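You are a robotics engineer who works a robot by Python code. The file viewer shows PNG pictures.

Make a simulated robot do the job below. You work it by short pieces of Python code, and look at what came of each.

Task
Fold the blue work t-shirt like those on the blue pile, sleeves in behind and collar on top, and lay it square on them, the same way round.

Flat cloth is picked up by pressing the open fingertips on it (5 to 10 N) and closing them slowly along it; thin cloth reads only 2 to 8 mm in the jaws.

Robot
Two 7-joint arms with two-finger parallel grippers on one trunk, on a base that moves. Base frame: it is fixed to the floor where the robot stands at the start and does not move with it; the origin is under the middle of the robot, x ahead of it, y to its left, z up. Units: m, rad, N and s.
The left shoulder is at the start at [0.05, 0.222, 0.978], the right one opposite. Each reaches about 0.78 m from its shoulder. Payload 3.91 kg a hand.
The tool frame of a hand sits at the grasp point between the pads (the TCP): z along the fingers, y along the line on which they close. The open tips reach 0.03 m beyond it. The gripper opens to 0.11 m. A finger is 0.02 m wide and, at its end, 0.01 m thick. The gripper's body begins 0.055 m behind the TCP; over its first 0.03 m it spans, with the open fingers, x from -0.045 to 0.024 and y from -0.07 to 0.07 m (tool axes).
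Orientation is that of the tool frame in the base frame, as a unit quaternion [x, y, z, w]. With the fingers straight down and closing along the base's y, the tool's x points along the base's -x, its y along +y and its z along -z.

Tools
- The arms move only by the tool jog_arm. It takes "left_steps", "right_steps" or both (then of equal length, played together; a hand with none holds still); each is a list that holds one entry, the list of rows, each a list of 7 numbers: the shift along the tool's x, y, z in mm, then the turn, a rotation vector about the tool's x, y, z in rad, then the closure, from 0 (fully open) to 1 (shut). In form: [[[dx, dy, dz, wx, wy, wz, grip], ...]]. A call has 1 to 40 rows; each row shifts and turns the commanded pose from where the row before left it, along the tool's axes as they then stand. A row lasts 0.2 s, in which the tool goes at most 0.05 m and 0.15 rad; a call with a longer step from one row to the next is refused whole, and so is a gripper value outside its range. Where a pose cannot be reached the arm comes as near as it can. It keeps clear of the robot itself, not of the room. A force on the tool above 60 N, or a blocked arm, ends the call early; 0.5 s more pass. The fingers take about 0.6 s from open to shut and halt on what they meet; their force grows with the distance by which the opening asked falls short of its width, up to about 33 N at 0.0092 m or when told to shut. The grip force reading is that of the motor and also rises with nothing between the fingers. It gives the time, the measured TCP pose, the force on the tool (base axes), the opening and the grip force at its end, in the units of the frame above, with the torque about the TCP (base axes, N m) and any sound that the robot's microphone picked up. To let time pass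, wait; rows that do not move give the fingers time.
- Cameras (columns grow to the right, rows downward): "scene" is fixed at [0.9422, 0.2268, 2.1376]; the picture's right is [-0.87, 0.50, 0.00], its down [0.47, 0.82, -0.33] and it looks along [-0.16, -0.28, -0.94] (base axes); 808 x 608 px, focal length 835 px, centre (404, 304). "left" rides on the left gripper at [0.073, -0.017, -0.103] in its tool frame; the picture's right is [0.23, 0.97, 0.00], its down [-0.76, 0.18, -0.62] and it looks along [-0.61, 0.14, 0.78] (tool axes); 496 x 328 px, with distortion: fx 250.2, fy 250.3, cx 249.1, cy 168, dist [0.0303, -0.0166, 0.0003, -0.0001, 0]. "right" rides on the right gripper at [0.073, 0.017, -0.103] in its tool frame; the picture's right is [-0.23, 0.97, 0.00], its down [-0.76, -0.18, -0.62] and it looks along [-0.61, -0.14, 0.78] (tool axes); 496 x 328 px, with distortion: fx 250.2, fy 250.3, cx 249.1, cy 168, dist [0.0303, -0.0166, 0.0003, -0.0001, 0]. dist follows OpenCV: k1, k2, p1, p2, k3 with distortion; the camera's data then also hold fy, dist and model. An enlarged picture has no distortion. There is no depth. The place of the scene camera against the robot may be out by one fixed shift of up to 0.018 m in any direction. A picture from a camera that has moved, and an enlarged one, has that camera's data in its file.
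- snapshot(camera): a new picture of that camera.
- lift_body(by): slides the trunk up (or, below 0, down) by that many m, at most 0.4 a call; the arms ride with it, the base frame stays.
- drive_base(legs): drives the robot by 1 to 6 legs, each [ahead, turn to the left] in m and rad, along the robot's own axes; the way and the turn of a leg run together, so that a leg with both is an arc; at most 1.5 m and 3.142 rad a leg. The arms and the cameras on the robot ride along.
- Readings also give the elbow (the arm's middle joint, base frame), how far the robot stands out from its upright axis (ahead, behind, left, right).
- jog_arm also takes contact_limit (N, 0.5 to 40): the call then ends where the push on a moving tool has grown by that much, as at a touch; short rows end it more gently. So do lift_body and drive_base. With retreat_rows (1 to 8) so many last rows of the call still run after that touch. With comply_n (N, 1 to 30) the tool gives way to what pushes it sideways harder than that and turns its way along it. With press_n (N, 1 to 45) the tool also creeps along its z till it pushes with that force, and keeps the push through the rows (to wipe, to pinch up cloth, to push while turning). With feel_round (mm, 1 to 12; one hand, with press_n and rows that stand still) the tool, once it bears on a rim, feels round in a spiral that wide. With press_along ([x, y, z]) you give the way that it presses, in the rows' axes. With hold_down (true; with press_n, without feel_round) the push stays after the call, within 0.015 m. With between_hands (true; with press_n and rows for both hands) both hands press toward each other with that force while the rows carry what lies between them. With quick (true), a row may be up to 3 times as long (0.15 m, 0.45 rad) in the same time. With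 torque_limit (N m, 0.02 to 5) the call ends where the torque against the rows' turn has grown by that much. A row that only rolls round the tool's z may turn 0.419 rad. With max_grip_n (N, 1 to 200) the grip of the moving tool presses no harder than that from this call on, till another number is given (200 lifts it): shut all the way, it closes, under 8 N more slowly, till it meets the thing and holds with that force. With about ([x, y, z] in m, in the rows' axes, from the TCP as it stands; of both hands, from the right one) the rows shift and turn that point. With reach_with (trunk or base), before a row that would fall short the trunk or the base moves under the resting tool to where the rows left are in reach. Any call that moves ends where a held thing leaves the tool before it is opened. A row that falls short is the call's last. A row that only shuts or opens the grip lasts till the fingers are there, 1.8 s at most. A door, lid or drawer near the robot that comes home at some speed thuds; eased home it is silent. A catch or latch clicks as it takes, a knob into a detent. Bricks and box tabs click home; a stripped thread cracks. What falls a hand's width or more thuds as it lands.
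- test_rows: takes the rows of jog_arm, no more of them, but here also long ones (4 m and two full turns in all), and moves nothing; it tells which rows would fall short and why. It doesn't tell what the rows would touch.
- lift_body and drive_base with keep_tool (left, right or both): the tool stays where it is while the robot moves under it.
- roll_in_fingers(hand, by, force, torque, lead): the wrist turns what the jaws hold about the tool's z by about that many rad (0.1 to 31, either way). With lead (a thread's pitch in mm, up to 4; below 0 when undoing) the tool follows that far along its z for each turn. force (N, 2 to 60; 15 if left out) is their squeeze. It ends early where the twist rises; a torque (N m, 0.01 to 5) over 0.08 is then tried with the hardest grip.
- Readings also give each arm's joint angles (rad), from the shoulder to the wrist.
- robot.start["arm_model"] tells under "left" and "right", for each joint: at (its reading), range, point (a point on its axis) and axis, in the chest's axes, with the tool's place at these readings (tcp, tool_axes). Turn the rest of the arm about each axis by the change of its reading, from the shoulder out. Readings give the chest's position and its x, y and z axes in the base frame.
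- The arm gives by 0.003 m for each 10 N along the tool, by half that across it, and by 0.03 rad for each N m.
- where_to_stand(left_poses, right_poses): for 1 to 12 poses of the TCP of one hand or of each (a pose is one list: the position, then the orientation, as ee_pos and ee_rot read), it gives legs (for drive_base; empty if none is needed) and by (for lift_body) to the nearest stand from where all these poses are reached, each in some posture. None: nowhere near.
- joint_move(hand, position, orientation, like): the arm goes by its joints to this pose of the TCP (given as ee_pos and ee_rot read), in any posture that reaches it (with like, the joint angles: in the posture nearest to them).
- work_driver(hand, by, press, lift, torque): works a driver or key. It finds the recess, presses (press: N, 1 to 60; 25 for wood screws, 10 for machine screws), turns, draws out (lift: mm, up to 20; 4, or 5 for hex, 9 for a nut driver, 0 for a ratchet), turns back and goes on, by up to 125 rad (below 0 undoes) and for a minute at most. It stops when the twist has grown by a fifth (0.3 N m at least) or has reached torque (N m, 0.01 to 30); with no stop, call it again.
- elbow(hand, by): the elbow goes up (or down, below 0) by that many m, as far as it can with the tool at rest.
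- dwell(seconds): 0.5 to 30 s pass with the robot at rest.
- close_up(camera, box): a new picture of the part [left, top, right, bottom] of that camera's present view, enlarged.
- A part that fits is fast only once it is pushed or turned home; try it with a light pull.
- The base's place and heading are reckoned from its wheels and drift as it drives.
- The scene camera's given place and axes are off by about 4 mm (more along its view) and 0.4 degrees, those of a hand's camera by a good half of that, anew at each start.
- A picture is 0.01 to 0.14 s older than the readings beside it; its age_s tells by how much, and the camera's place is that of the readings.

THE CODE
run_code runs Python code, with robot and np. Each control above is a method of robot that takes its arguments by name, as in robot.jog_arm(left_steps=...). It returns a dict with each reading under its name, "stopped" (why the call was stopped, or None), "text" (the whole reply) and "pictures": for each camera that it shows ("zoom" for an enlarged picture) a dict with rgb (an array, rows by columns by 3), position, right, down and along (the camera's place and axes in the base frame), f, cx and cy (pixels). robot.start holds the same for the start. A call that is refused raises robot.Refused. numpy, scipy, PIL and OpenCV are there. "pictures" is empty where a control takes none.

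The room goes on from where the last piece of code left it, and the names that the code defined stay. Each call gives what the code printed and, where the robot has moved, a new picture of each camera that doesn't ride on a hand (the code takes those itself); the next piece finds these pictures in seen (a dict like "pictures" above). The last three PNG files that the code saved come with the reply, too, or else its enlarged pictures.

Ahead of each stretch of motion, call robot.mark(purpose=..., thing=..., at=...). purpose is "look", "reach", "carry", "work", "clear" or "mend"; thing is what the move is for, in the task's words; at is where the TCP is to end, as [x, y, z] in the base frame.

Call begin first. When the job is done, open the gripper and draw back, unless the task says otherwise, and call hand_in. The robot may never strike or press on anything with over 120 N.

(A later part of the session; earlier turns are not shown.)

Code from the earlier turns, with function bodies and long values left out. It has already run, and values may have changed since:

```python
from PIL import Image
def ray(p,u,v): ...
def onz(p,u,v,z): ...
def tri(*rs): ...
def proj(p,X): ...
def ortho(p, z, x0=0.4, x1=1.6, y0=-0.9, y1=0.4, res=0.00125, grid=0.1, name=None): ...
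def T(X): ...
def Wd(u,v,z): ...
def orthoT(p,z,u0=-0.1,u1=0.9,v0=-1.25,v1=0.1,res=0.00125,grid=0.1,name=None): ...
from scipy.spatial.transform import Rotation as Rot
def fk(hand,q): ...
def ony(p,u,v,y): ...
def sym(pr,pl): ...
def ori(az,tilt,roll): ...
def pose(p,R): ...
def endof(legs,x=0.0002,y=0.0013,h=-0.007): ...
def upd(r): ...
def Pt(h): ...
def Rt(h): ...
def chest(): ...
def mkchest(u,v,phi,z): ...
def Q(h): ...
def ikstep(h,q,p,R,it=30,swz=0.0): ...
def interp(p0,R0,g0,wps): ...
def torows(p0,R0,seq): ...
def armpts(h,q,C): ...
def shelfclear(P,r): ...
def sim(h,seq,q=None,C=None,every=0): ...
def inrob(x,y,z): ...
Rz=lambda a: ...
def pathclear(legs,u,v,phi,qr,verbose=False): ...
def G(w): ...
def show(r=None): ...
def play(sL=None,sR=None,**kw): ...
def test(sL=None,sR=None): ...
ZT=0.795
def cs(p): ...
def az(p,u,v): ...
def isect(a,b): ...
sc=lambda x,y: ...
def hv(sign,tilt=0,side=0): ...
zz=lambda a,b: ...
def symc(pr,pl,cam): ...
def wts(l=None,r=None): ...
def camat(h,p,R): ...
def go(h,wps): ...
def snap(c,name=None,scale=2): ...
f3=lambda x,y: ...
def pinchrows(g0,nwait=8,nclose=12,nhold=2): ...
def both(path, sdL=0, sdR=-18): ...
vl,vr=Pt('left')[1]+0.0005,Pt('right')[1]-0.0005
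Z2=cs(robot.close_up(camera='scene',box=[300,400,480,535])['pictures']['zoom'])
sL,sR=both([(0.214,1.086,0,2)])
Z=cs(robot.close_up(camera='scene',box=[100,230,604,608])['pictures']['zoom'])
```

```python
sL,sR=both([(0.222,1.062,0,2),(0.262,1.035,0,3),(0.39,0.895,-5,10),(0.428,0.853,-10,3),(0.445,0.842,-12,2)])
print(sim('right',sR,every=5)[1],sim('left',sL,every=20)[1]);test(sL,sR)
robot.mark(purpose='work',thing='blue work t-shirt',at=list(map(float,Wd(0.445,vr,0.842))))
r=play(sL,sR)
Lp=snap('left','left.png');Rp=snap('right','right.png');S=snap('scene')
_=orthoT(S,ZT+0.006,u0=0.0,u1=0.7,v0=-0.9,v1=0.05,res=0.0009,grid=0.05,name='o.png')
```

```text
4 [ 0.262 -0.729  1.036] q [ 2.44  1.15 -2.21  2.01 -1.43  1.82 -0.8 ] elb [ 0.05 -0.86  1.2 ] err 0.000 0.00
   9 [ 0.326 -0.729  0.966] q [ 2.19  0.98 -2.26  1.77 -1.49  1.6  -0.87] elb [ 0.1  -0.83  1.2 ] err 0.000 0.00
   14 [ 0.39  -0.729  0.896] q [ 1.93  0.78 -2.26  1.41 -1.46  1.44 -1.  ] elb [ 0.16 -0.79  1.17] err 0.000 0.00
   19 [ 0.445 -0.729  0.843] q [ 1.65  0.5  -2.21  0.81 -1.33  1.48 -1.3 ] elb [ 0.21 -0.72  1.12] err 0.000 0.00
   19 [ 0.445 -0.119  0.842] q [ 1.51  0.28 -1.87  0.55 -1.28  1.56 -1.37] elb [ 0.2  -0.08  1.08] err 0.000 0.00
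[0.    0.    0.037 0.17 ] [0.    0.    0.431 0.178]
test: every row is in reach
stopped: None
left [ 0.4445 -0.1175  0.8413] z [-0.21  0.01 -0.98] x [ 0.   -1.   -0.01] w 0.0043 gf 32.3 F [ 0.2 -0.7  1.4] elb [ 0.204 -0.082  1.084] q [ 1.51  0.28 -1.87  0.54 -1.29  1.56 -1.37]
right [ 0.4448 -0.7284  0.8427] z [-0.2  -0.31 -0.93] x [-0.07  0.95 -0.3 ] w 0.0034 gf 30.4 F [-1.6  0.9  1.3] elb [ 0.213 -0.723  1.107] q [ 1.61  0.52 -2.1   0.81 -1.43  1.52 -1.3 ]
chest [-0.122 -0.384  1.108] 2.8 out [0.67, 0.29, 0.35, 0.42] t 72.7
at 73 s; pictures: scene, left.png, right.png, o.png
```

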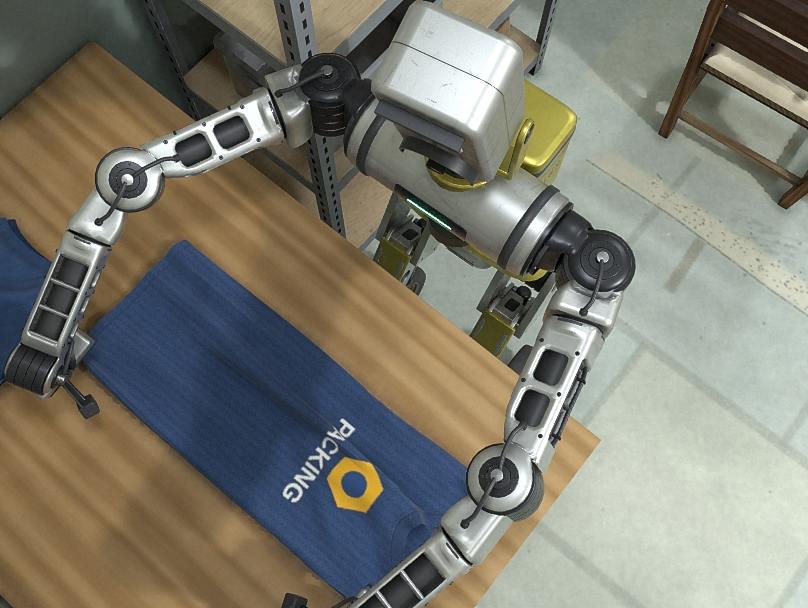

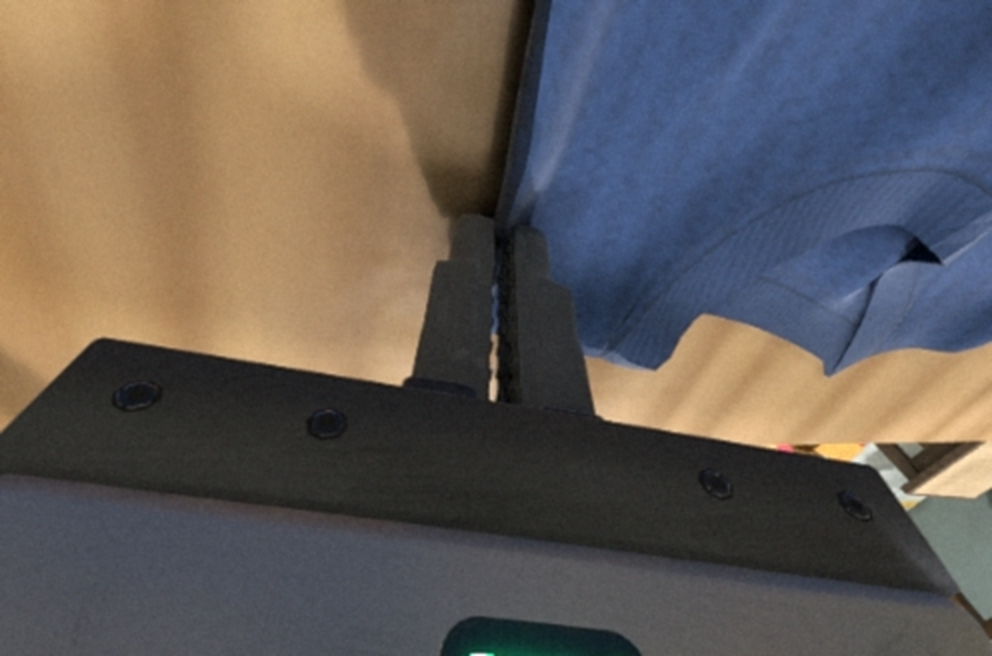

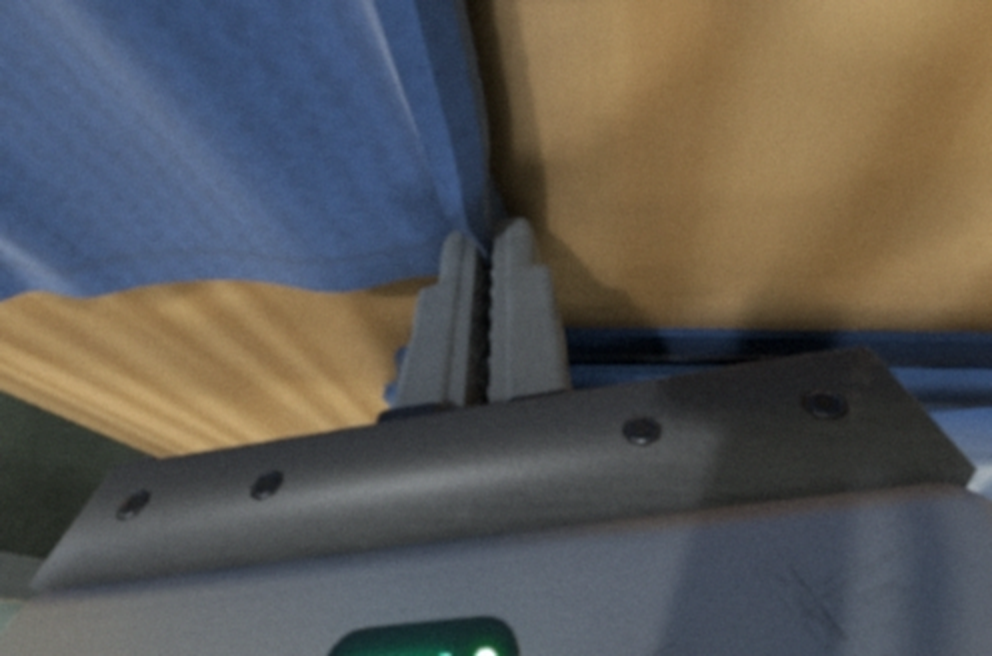

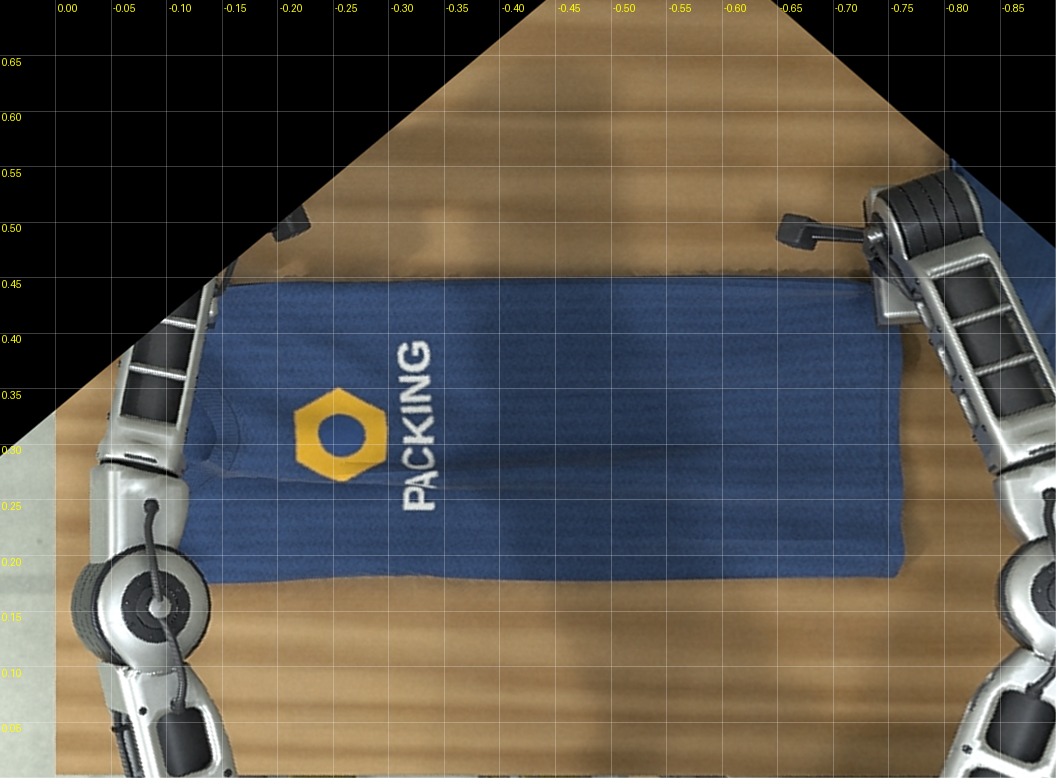

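```python
print([T(onz(Lp,a/2-.25,b/2-.25,ZT+0.008)).round(3).tolist() for a,b in [(655,368),(830,374)]])
sL=go('left',[((0.469,vl,0.843),hv(-1,-6),None,4)])
sR=go('right',[((0.461,vr,0.843),hv(1,-9,-18),None,4)])
print(sim('right',sR,every=5)[1],sim('left',sL,every=20)[1]);test(sL,sR)
robot.mark(purpose='work',thing='blue work t-shirt',at=list(map(float,Wd(0.461,vr,0.843))))
r=play(sL,sR)
Lp=snap('left','left.png');Rp=snap('right','right.png');S=snap('scene')
_=orthoT(S,ZT+0.006,u0=0.0,u1=0.7,v0=-0.9,v1=0.05,res=0.0009,grid=0.05,name='o.png')
```

```text
[[0.354, -0.065, 0.803], [0.255, -0.065, 0.803]]
   3 [ 0.461 -0.729  0.843] q [ 1.59  0.49 -2.09  0.73 -1.44  1.48 -1.32] elb [ 0.22 -0.71  1.1 ] err 0.000 0.00
   3 [ 0.469 -0.119  0.843] q [ 1.51  0.25 -1.86  0.48 -1.31  1.48 -1.41] elb [ 0.21 -0.09  1.08] err 0.000 0.00
[0.    0.    0.065 0.17 ] [0.    0.    0.431 0.179]
test: every row is in reach
stopped: None
left [ 0.4692 -0.1193  0.8427] z [-0.11 -0.   -0.99] x [-0. -1.  0.] w 0.0043 gf 32.2 F [-0.6 -1.4  0.7] elb [ 0.207 -0.094  1.082] q [ 1.5   0.23 -1.86  0.45 -1.31  1.49 -1.42]
right [ 0.4615 -0.7297  0.8433] z [-0.15 -0.31 -0.94] x [-0.05  0.95 -0.3 ] w 0.0034 gf 30.8 F [-1.2  2.   1.1] elb [ 0.216 -0.713  1.103] q [ 1.59  0.48 -2.08  0.72 -1.44  1.48 -1.32]
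chest [-0.122 -0.384  1.108] 2.8 out [0.67, 0.29, 0.33, 0.41] t 74.1
at 74 s; pictures: scene, left.png, right.png, o.png
```

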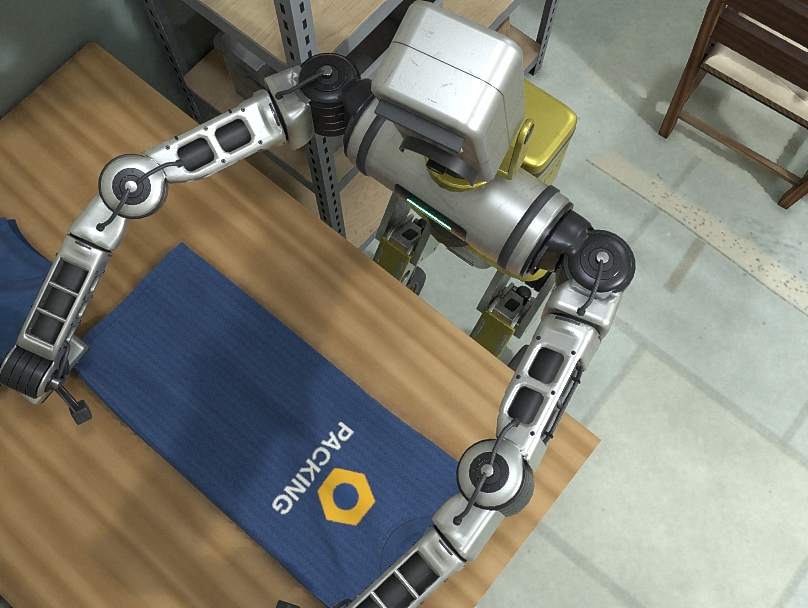

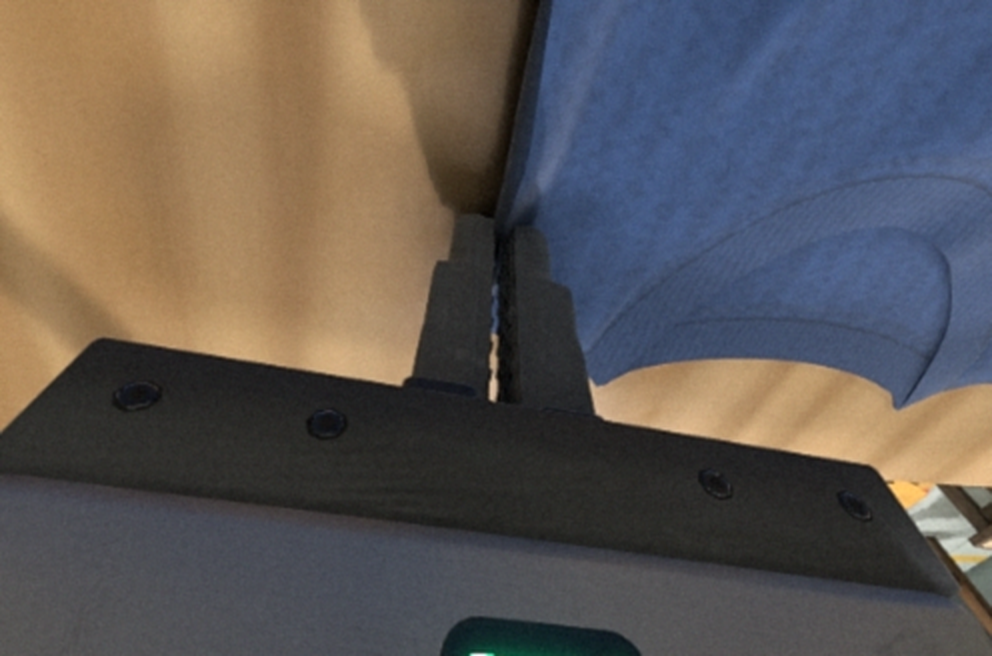

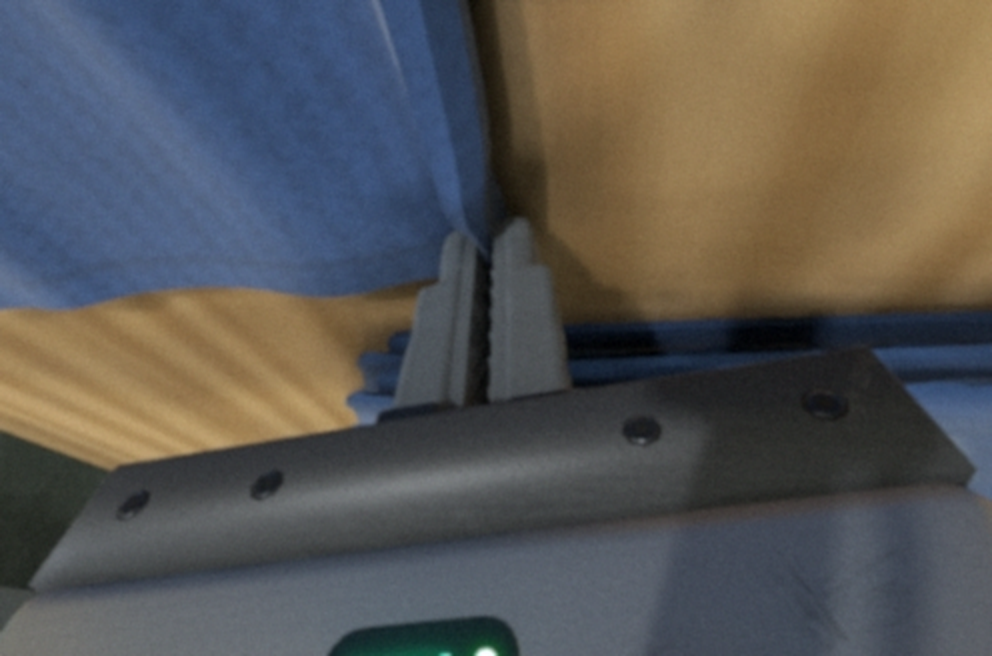

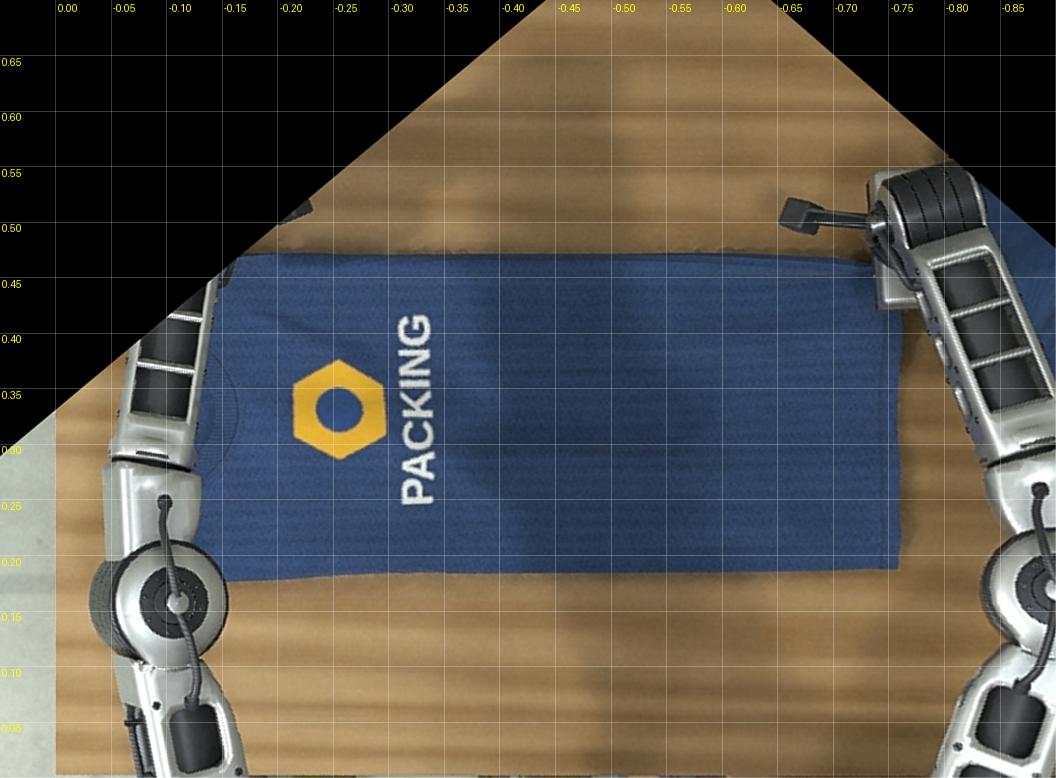

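```python
Rx=lambda a:Rot.from_euler('x',a,degrees=True).as_matrix()
Ry=lambda a:Rot.from_euler('y',a,degrees=True).as_matrix()
RD=np.diag([1.,-1,-1])
def crest(c,z,az,tau,half=0.10,lean=16):
    n=np.array([-np.sin(np.radians(az)),np.cos(np.radians(az)),0]);c=np.array([c[0],c[1],z])
    R=Rz(az+90)@Rx(-tau)@Ry(-lean)@RD
    return (c+half*n,R),(c-half*n,R)
def cseq(path,g=1.0,**kw):
    # path rows: (u,v,z,az,tau,n); first row is the start
    sL=[];sR=[]
    for a,b in zip(path[:-1],path[1:]):
        for i in range(1,int(b[5])+1):
            x=np.array(a[:5])+(np.array(b[:5])-np.array(a[:5]))*i/b[5]
            l,r_=crest(x[:2],x[2],x[3],x[4],**kw);sL.append((*l,g));sR.append((*r_,g))
    return sL,sR
def selfclear(qL,qR,C):
    PL,rL=armpts('left',qL,C);PR,rR=armpts('right',qR,C)
    d=(np.linalg.norm(PL[7:,None]-PR[None,7:],axis=2)-rL[7:,None]-rR[None,7:]).min()
    hd=9
    for P,r in ((PL[14:],rL[14:]),(PR[14:],rR[14:])):
        x=(P-C[0])@C[1]
        for lo,hi in (([-0.05,-0.09,0.05],[0.16,0.09,0.36]),([-0.03,-0.17,-0.08],[0.13,0.17,0.08])):
            hd=min(hd,(np.linalg.norm(np.maximum(0,np.maximum(lo-x,x-hi)),axis=1)-r).min())
    return round(d,3),round(hd,3)
def sim2(sL,sR,qL,qR,C,every=0):
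    a,wl=sim('left',sL,qL,C,every);b,wr=sim('right',sR,qR,C,every)
    sc_=np.array([selfclear(x,y,C) for x,y in zip(a,b)])
    print('L',wl,'R',wr,'arm-arm, arm-body',sc_.min(0));return a[-1],b[-1]
C=chest()
def Cz(z): return (np.array([C[0][0],C[0][1],z]),C[1])
cm=(0.33,-0.428)
l,r_=crest(cm,0.88,-90,0)
sL0=go('left',[((0.469,vl,0.847),None,G(0.045),2),((0.472,vl,0.86),None,G(0.06),1),((0.465,vl-0.01,0.90),None,G(0.066),2),(l[0]+[0,0.02,0.02],l[1],None,11)])
sR0=go('right',[((0.461,vr,0.847),None,G(0.045),2),((0.465,vr,0.86),None,G(0.06),1),((0.455,vr+0.01,0.90),None,G(0.066),2),(r_[0]+[0,-0.02,0.02],r_[1],None,11)])
qL,qR=sim2(sL0,sR0,Q('left'),Q('right'),C,16)
sL,sR=cseq([(*cm,0.9,-90,0,0),(*cm,0.836,-90,0,4),(0.32,-0.38,1.06,-90,0,10)]);qL,qR=sim2(sL,sR,qL,qR,C,7)
for az0,c0 in ((-15,(0.22,-0.31)),(-10,(0.20,-0.30)),(-20,(0.21,-0.28))):
    print('---',az0,c0)
    d=np.array([np.cos(np.radians(az0)),np.sin(np.radians(az0))]);c0=np.array(c0)
    sL,sR=cseq([(0.32,-0.38,1.19,-90,0,0),(*c0,1.19,az0,0,12),(*c0,1.165,az0,0,2),(*(c0+0.16*d),1.01,az0,12,8)]);a,b=sim2(sL,sR,qL,qR,Cz(1.237),11)
    sL,sR=cseq([(*(c0+0.16*d),1.01,az0,12,0),(*(c0+0.16*d),1.01,az0,12,1),(*(c0+0.345*d),0.855,az0,30,8)]);a,b=sim2(sL,sR,a,b,Cz(1.02),9)
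```

```text
15 [ 0.43  -0.408  0.9  ] q [ 1.74 -0.06 -1.97  1.07 -1.47  1.17  1.09] elb [ 0.21 -0.18  1.15] err 0.000 0.00
   15 [ 0.23  -0.448  0.9  ] q [ 1.9   0.5  -1.99  2.26 -1.79  1.26  1.84] elb [ 0.2  -0.72  1.19] err 0.000 0.00
L [0.    0.001 0.431 0.184] R [0.    0.    0.065 0.174] arm-arm, arm-body [0.046 0.104]
   6 [ 0.427 -0.414  0.903] q [ 1.75 -0.07 -1.96  1.07 -1.47  1.17  1.1 ] elb [ 0.21 -0.19  1.15] err 0.000 0.00
   13 [ 0.42 -0.38  1.06] q [ 2.01  0.04 -1.82  1.11 -1.31  1.42  0.98] elb [ 0.19 -0.15  1.23] err 0.000 0.00
   6 [ 0.227 -0.414  0.903] q [ 1.88  0.37 -1.94  2.19 -1.76  1.28  1.89] elb [ 0.22 -0.68  1.19] err 0.000 0.00
   13 [ 0.22 -0.38  1.06] q [ 2.14  0.32 -1.63  2.01 -1.3   1.5   1.72] elb [ 0.19 -0.67  1.26] err 0.000 0.00
L [0.    0.    0.431 0.169] R [0.    0.    0.065 0.169] arm-arm, arm-body [0.021 0.079]
--- -15 (0.22, -0.31)
   10 [ 0.265 -0.223  1.19 ] q [ 2.33  0.51 -2.    1.9  -1.15  1.58  2.35] elb [ 0.11 -0.02  1.42] err 0.000 0.00
   21 [ 0.4   -0.255  1.01 ] q [ 1.89  0.25 -2.19  1.5  -1.56  1.15  2.51] elb [ 0.2  -0.09  1.32] err 0.000 0.00
   10 [ 0.192 -0.409  1.19 ] q [ 1.94  0.6  -1.42  2.18 -1.24  1.43  0.47] elb [ 0.18 -0.74  1.33] err 0.000 0.00
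   21 [ 0.349 -0.448  1.01 ] q [ 1.57  0.65 -1.74  1.87 -1.83  1.13 -0.  ] elb [ 0.2  -0.75  1.23] err 0.000 0.00
L [0.    0.    0.431 0.339] R [0.    0.    0.065 0.339] arm-arm, arm-body [0.027 0.057]
   8 [ 0.579 -0.303  0.855] q [ 1.63 -0.23 -2.07  0.28 -1.47  1.05  1.93] elb [ 0.21 -0.23  1.03] err 0.000 0.00
   8 [ 0.527 -0.496  0.855] q [ 1.63  0.51 -1.69  1.28 -1.85  1.01 -0.46] elb [ 0.21 -0.72  1.03] err 0.000 0.00
L [0.    0.    0.431 0.155] R [0.    0.    0.065 0.155] arm-arm, arm-body [0.039 0.12 ]
--- -10 (0.2, -0.3)
   10 [ 0.239 -0.211  1.19 ] q [ 2.37  0.57 -2.    2.   -1.12  1.59  2.46] elb [ 0.1  -0.01  1.42] err 0.000 0.00
   21 [ 0.375 -0.229  1.01 ] q [ 1.93  0.33 -2.23  1.63 -1.58  1.16  2.64] elb [ 0.19 -0.07  1.33] err 0.000 0.00
   10 [ 0.181 -0.402  1.19 ] q [ 1.93  0.58 -1.4   2.19 -1.23  1.43  0.43] elb [ 0.19 -0.74  1.33] err 0.000 0.00
   21 [ 0.34  -0.426  1.01 ] q [ 1.56  0.6  -1.72  1.86 -1.82  1.13 -0.05] elb [ 0.2  -0.74  1.23] err 0.000 0.00
L [0.    0.    0.431 0.339] R [0.    0.    0.065 0.339] arm-arm, arm-body [0.027 0.052]
   8 [ 0.557 -0.261  0.855] q [ 1.77  0.01 -2.15  0.77 -1.55  1.03  2.26] elb [ 0.21 -0.16  1.07] err 0.000 0.00
   8 [ 0.522 -0.458  0.855] q [ 1.62  0.44 -1.67  1.26 -1.83  1.01 -0.5 ] elb [ 0.22 -0.7   1.03] err 0.000 0.00
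L [0.    0.    0.431 0.155] R [0.    0.    0.065 0.155] arm-arm, arm-body [0.039 0.148]
--- -20 (0.21, -0.28)
   10 [ 0.263 -0.198  1.19 ] q [ 2.34  0.6  -2.01  1.96 -1.2   1.58  2.25] elb [0.1  0.   1.41] err 0.000 0.00
   21 [ 0.395 -0.241  1.01 ] q [ 1.89  0.32 -2.18  1.57 -1.62  1.14  2.44] elb [ 0.19 -0.07  1.32] err 0.000 0.00
   10 [ 0.176 -0.378  1.19 ] q [ 1.97  0.48 -1.43  2.17 -1.27  1.41  0.67] elb [ 0.2  -0.71  1.35] err 0.000 0.00
   21 [ 0.326 -0.429  1.01 ] q [ 1.62  0.59 -1.79  1.94 -1.87  1.14  0.23] elb [ 0.2  -0.74  1.25] err 0.000 0.00
L [0.    0.    0.431 0.339] R [0.    0.    0.065 0.339] arm-arm, arm-body [0.027 0.05 ]
   8 [ 0.568 -0.304  0.855] q [ 1.7  -0.08 -2.06  0.6  -1.53  1.    2.02] elb [ 0.21 -0.19  1.05] err 0.000 0.00
   8 [ 0.5   -0.492  0.855] q [ 1.68  0.54 -1.77  1.44 -1.91  1.05 -0.22] elb [ 0.21 -0.73  1.05] err 0.000 0.00
L [0.    0.    0.431 0.155] R [0.    0.    0.065 0.155] arm-arm, arm-body [0.039 0.138]
at 74 s; pictures: none, as the robot has not moved
```

```python
test(sL0,sR0)
robot.mark(purpose='reach',thing='blue work t-shirt',at=list(map(float,Wd(0.23,-0.428,0.84))))
r=play(sL0,sR0);GR={'left':G(0.066),'right':G(0.066)}
Lp=snap('left','left.png');Rp=snap('right','right.png');S=snap('scene')
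_=orthoT(S,ZT+0.008,u0=0.0,u1=0.7,v0=-0.9,v1=0.05,res=0.0009,grid=0.05,name='o.png')
```

```text
test: every row is in reach
Traceback (most recent call last):
  File "code36", line 4, in <module>
    r=play(sL0,sR0);GR={'left':G(0.066),'right':G(0.066)}
  File "code9", line 12, in play
    r=upd(robot.jog_arm(**kw));show(r);return r
          ~~~~~~~~~~~~~^^^^^^
Refused: row 6 steps farther than a row can; nothing moved
at 74 s; pictures: scene
```

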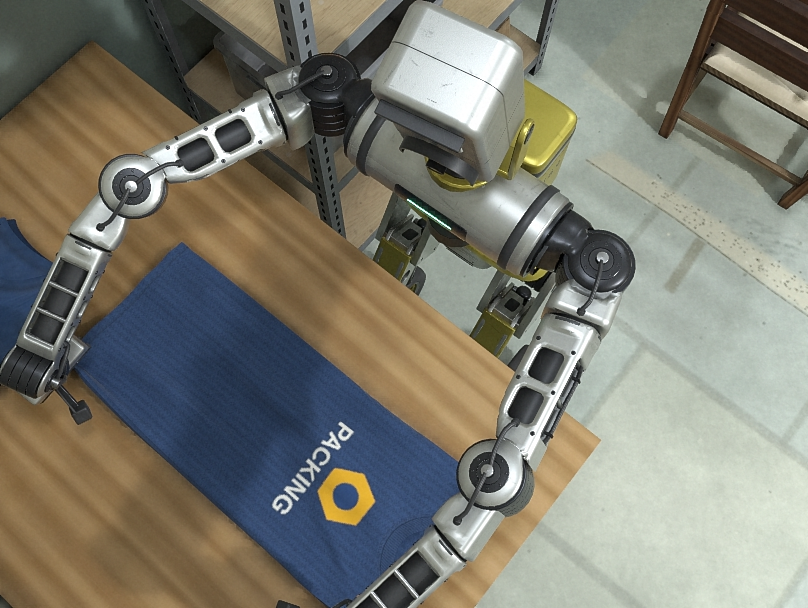

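```python
l,r_=crest(cm,0.88,-90,0)
sL0=go('left',[((0.469,vl,0.847),None,G(0.045),2),((0.472,vl,0.86),None,G(0.06),1),((0.465,vl-0.01,0.90),None,G(0.066),2),(l[0]+[0,0.02,0.02],l[1],None,13)])
sR0=go('right',[((0.461,vr,0.847),None,G(0.045),2),((0.465,vr,0.86),None,G(0.06),1),((0.455,vr+0.01,0.90),None,G(0.066),2),(r_[0]+[0,-0.02,0.02],r_[1],None,13)])
robot.mark(purpose='reach',thing='blue work t-shirt',at=list(map(float,Wd(0.23,-0.428,0.84))))
r=play(sL0,sR0);GR={'left':G(0.066),'right':G(0.066)}
Lp=snap('left','left.png');Rp=snap('right','right.png');S=snap('scene')
_=orthoT(S,ZT+0.008,u0=0.0,u1=0.7,v0=-0.9,v1=0.05,res=0.0009,grid=0.05,name='o.png')
```

```text
stopped: None
left [ 0.4291 -0.4082  0.9003] z [ 0.28 -0.   -0.96] x [0.96 0.   0.28] w 0.0663 gf 0.1 F [1.1 1.5 1.4] elb [ 0.211 -0.181  1.153] q [ 1.75 -0.06 -1.98  1.09 -1.47  1.16  1.1 ]
right [ 0.2313 -0.446   0.8995] z [ 0.28  0.   -0.96] x [ 0.96 -0.01  0.28] w 0.0656 gf 0.0 F [0.5 0.5 0.5] elb [ 0.204 -0.715  1.186] q [ 1.89  0.49 -1.98  2.26 -1.79  1.26  1.85]
chest [-0.122 -0.384  1.107] 2.8 out [0.61, 0.29, 0.29, 0.41] t 78.4
at 78 s; pictures: scene, left.png, right.png, o.png
```

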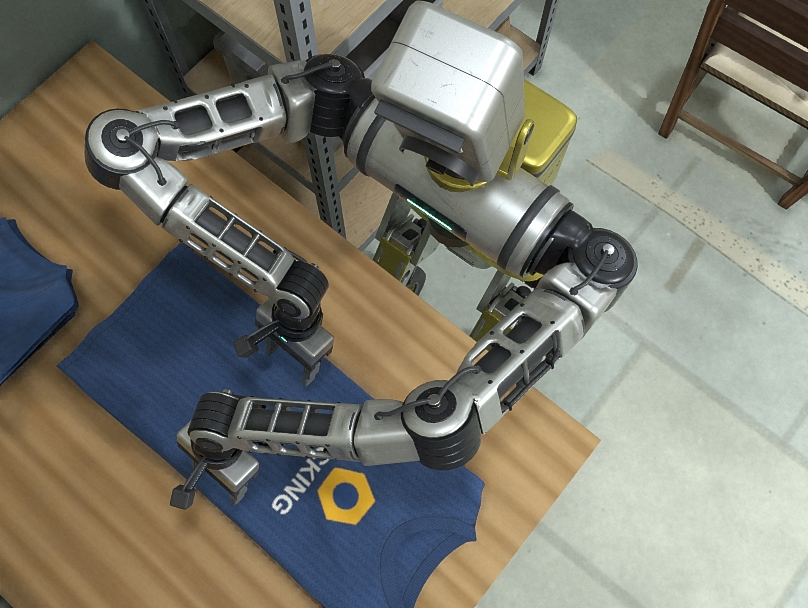

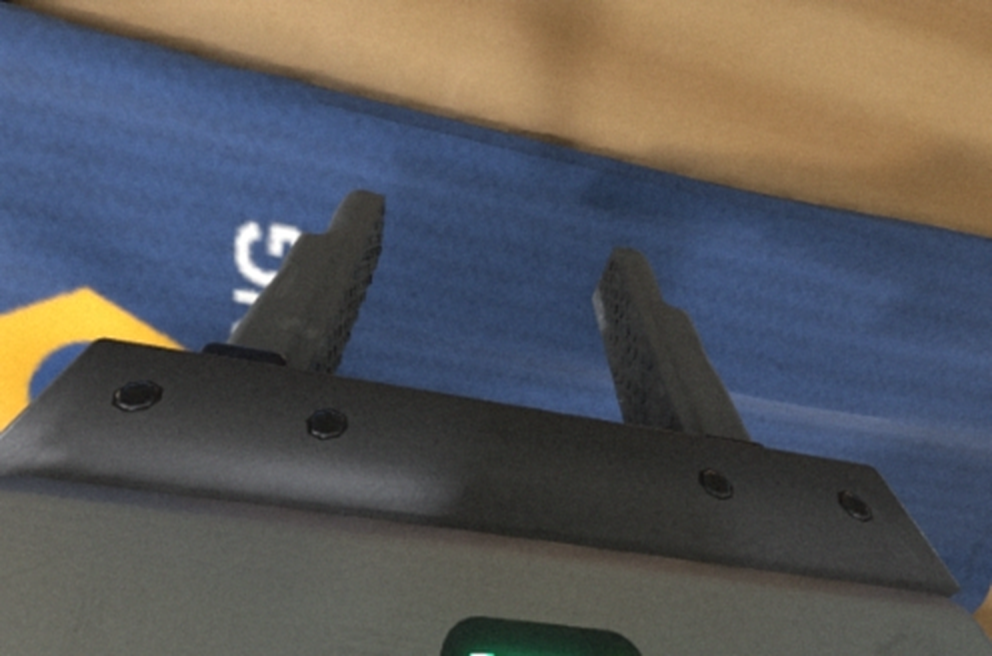

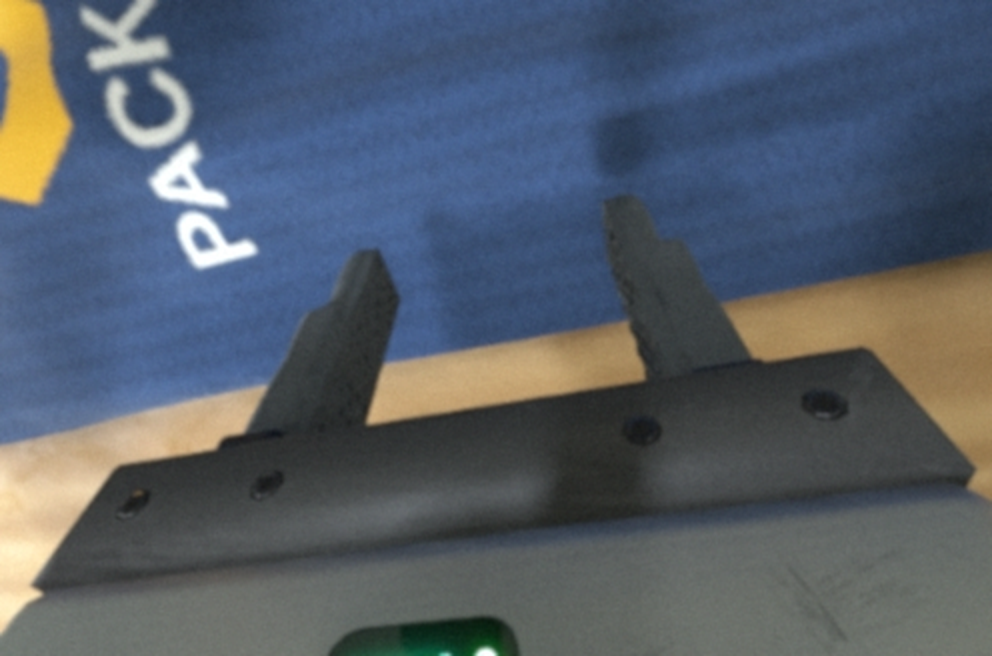

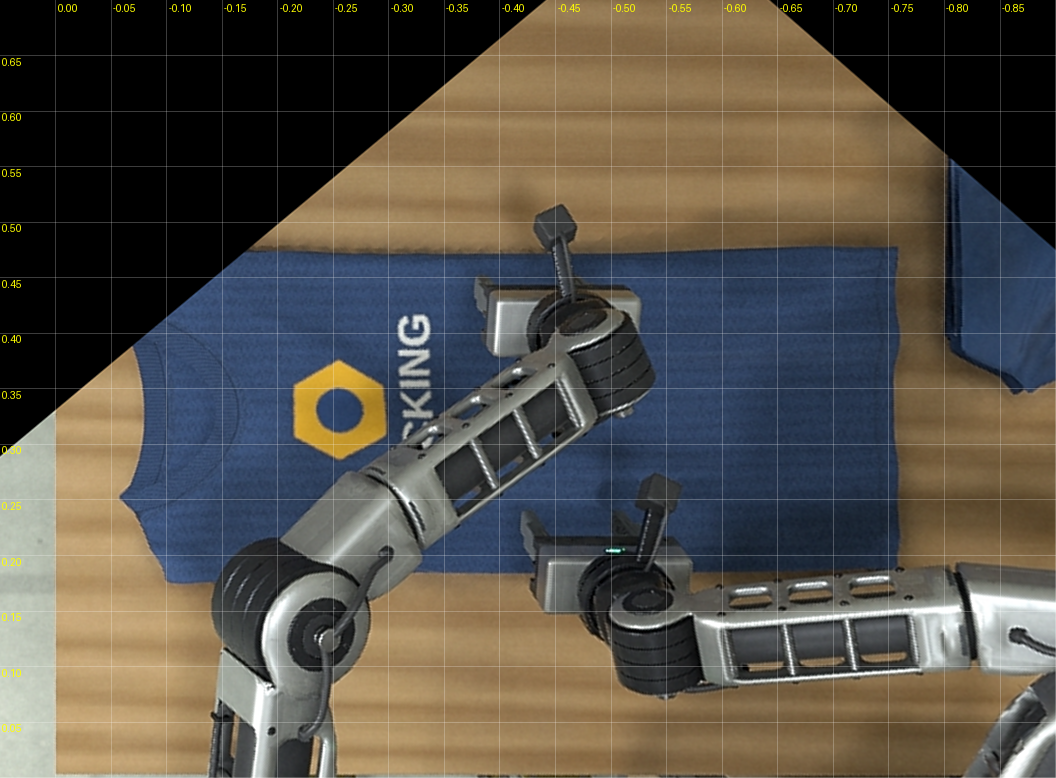

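```python
cm=(0.326,-0.429)
l,r_=crest(cm,0.853,-90,0)
sL=go('left',[(l[0]+[-0.003,0.002,0.015],l[1],None,2),(l[0]+[-0.003,0,0],l[1],None,2)])
sR=go('right',[(r_[0]+[-0.003,-0.002,0.015],r_[1],None,2),(r_[0]+[-0.003,0,0],r_[1],None,2)])
robot.mark(purpose='reach',thing='blue work t-shirt',at=list(map(float,Wd(0.228,-0.429,0.838))))
r=play(sL,sR)
r=upd(robot.jog_arm(left_steps=pinchrows(GR['left'],9,7,1),right_steps=pinchrows(GR['right'],9,7,1),press_n=8));show(r)
GR={'left':1.0,'right':1.0}
Lp=snap('left','left.png');Rp=snap('right','right.png');S=snap('scene')
_=orthoT(S,ZT+0.008,u0=0.0,u1=0.7,v0=-0.9,v1=0.05,res=0.0009,grid=0.05,name='o.png')
```

```text
stopped: None
left [ 0.4233 -0.4286  0.8529] z [ 0.28  0.   -0.96] x [ 0.96 -0.01  0.28] w 0.0663 gf 0.0 F [ 1.1 -0.2  2.4] elb [ 0.212 -0.205  1.123] q [ 1.66 -0.14 -2.02  1.   -1.51  1.11  1.12]
right [ 0.2229 -0.43    0.8526] z [ 0.27 -0.   -0.96] x [0.96 0.   0.27] w 0.0656 gf 0.1 F [2.2 0.2 1. ] elb [ 0.221 -0.684  1.16 ] q [ 1.79  0.38 -2.06  2.21 -1.93  1.22  1.95]
chest [-0.122 -0.384  1.107] 2.8 out [0.61, 0.29, 0.29, 0.38] t 79.5
stopped: None
left [ 0.4291 -0.4286  0.8357] z [ 0.27  0.   -0.96] x [ 0.96 -0.    0.27] w 0.0024 gf 21.4 F [-1.7  0.7  9.2] elb [ 0.21  -0.212  1.109] q [ 1.61 -0.17 -2.02  0.93 -1.52  1.09  1.08]
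right [ 0.2284 -0.4293  0.8359] z [ 0.27 -0.   -0.96] x [0.96 0.   0.27] w 0.0063 gf 14.2 F [-0.9 -2.4  7.6] elb [ 0.224 -0.682  1.147] q [ 1.74  0.38 -2.08  2.17 -1.98  1.21  1.94]
chest [-0.123 -0.384  1.107] 2.8 out [0.61, 0.29, 0.29, 0.38] t 89.1
at 89 s; pictures: scene, left.png, right.png, o.png
```

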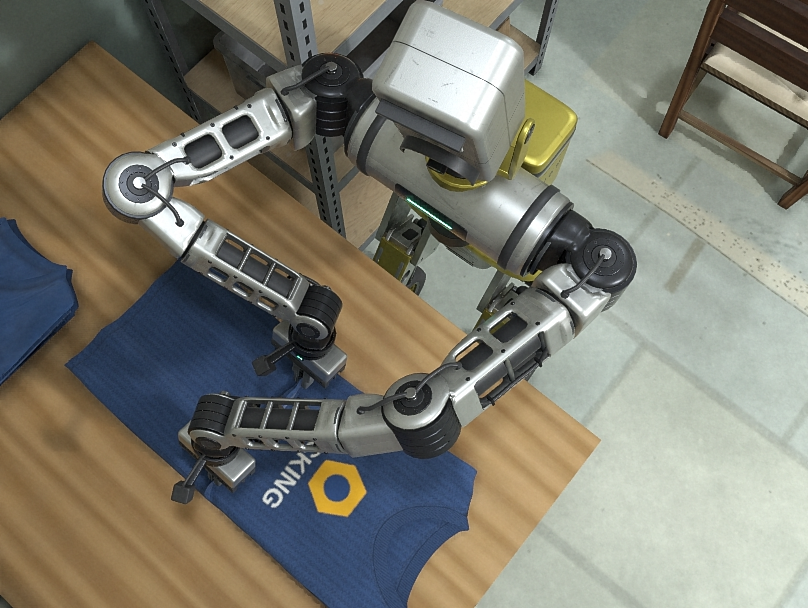

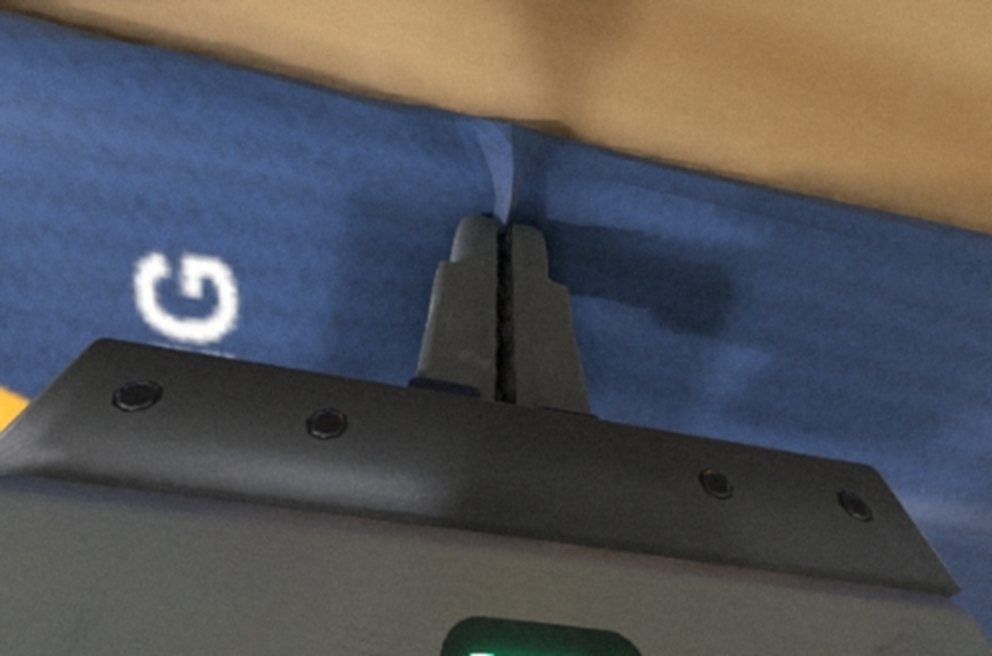

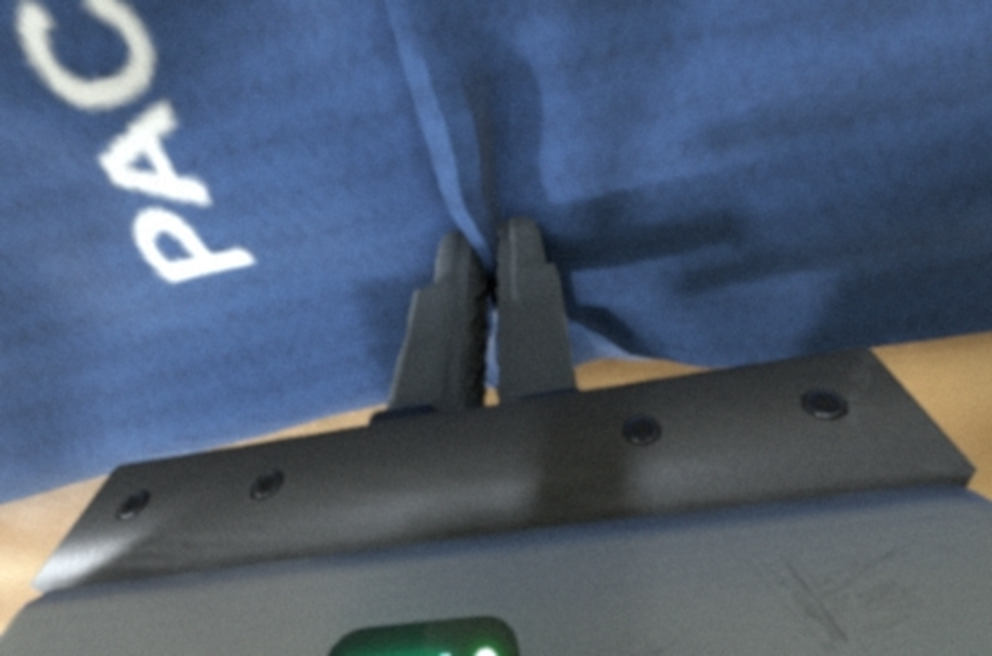

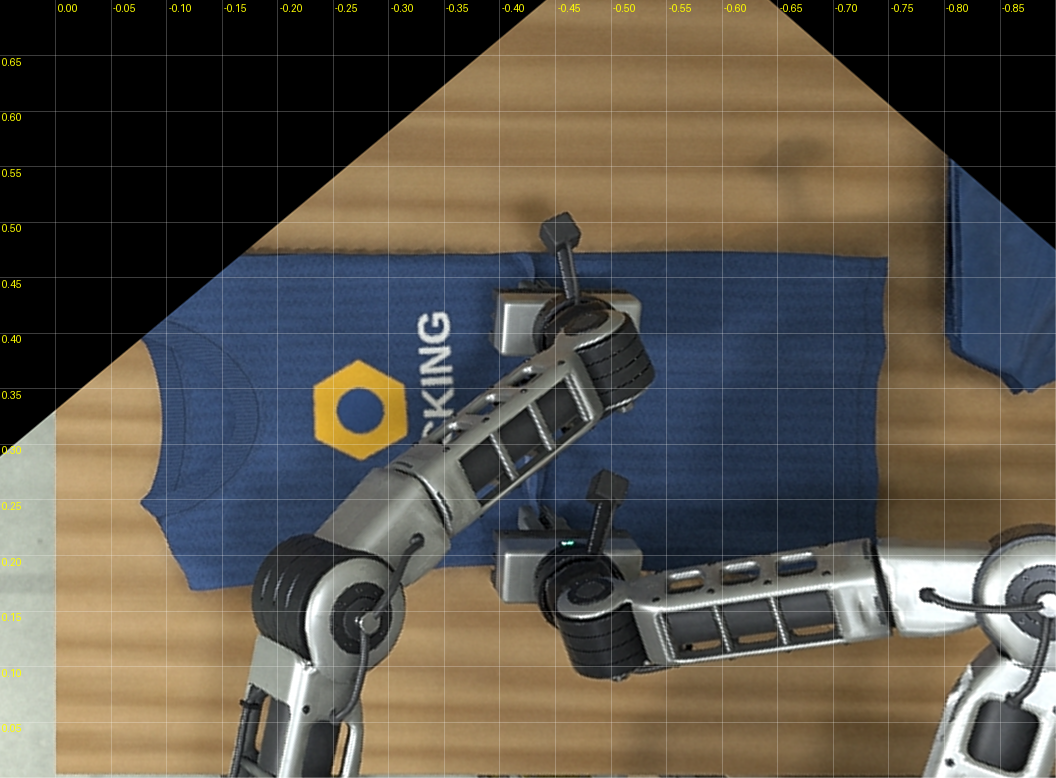

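```python
cm=(0.3287,-0.429);HALF=0.1008
sL,sR=cseq([(*cm,0.836,-90,0,0),(0.3287,-0.427,0.855,-90,0,2),(0.327,-0.41,0.93,-90,0,4)],half=HALF)
robot.mark(purpose='work',thing='blue work t-shirt',at=list(map(float,Wd(0.22,-0.36,1.06))))
r=play(sL,sR)
Lp=snap('left','left.png');Rp=snap('right','right.png')
Z=cs(robot.close_up(camera='scene',box=[50,250,526,608])['pictures']['zoom']);Image.fromarray(Z['rgb']).save('z1.png')
```

```text
stopped: None
left [ 0.4284 -0.4095  0.9253] z [ 0.27  0.   -0.96] x [0.96 0.   0.27] w 0.0024 gf 21.8 F [ 1.5 -0.1 -1.2] elb [ 0.209 -0.181  1.163] q [ 1.78 -0.06 -1.94  1.08 -1.44  1.22  1.08]
right [ 0.226  -0.4111  0.9271] z [ 0.28  0.01 -0.96] x [0.96 0.   0.28] w 0.0061 gf 13.7 F [-0.7  0.4  1.2] elb [ 0.211 -0.684  1.2  ] q [ 1.92  0.38 -1.89  2.2  -1.69  1.31  1.86]
chest [-0.122 -0.384  1.108] 2.8 out [0.62, 0.29, 0.29, 0.38] t 90.7
at 91 s; pictures: scene, left.png, right.png, z1.png
```

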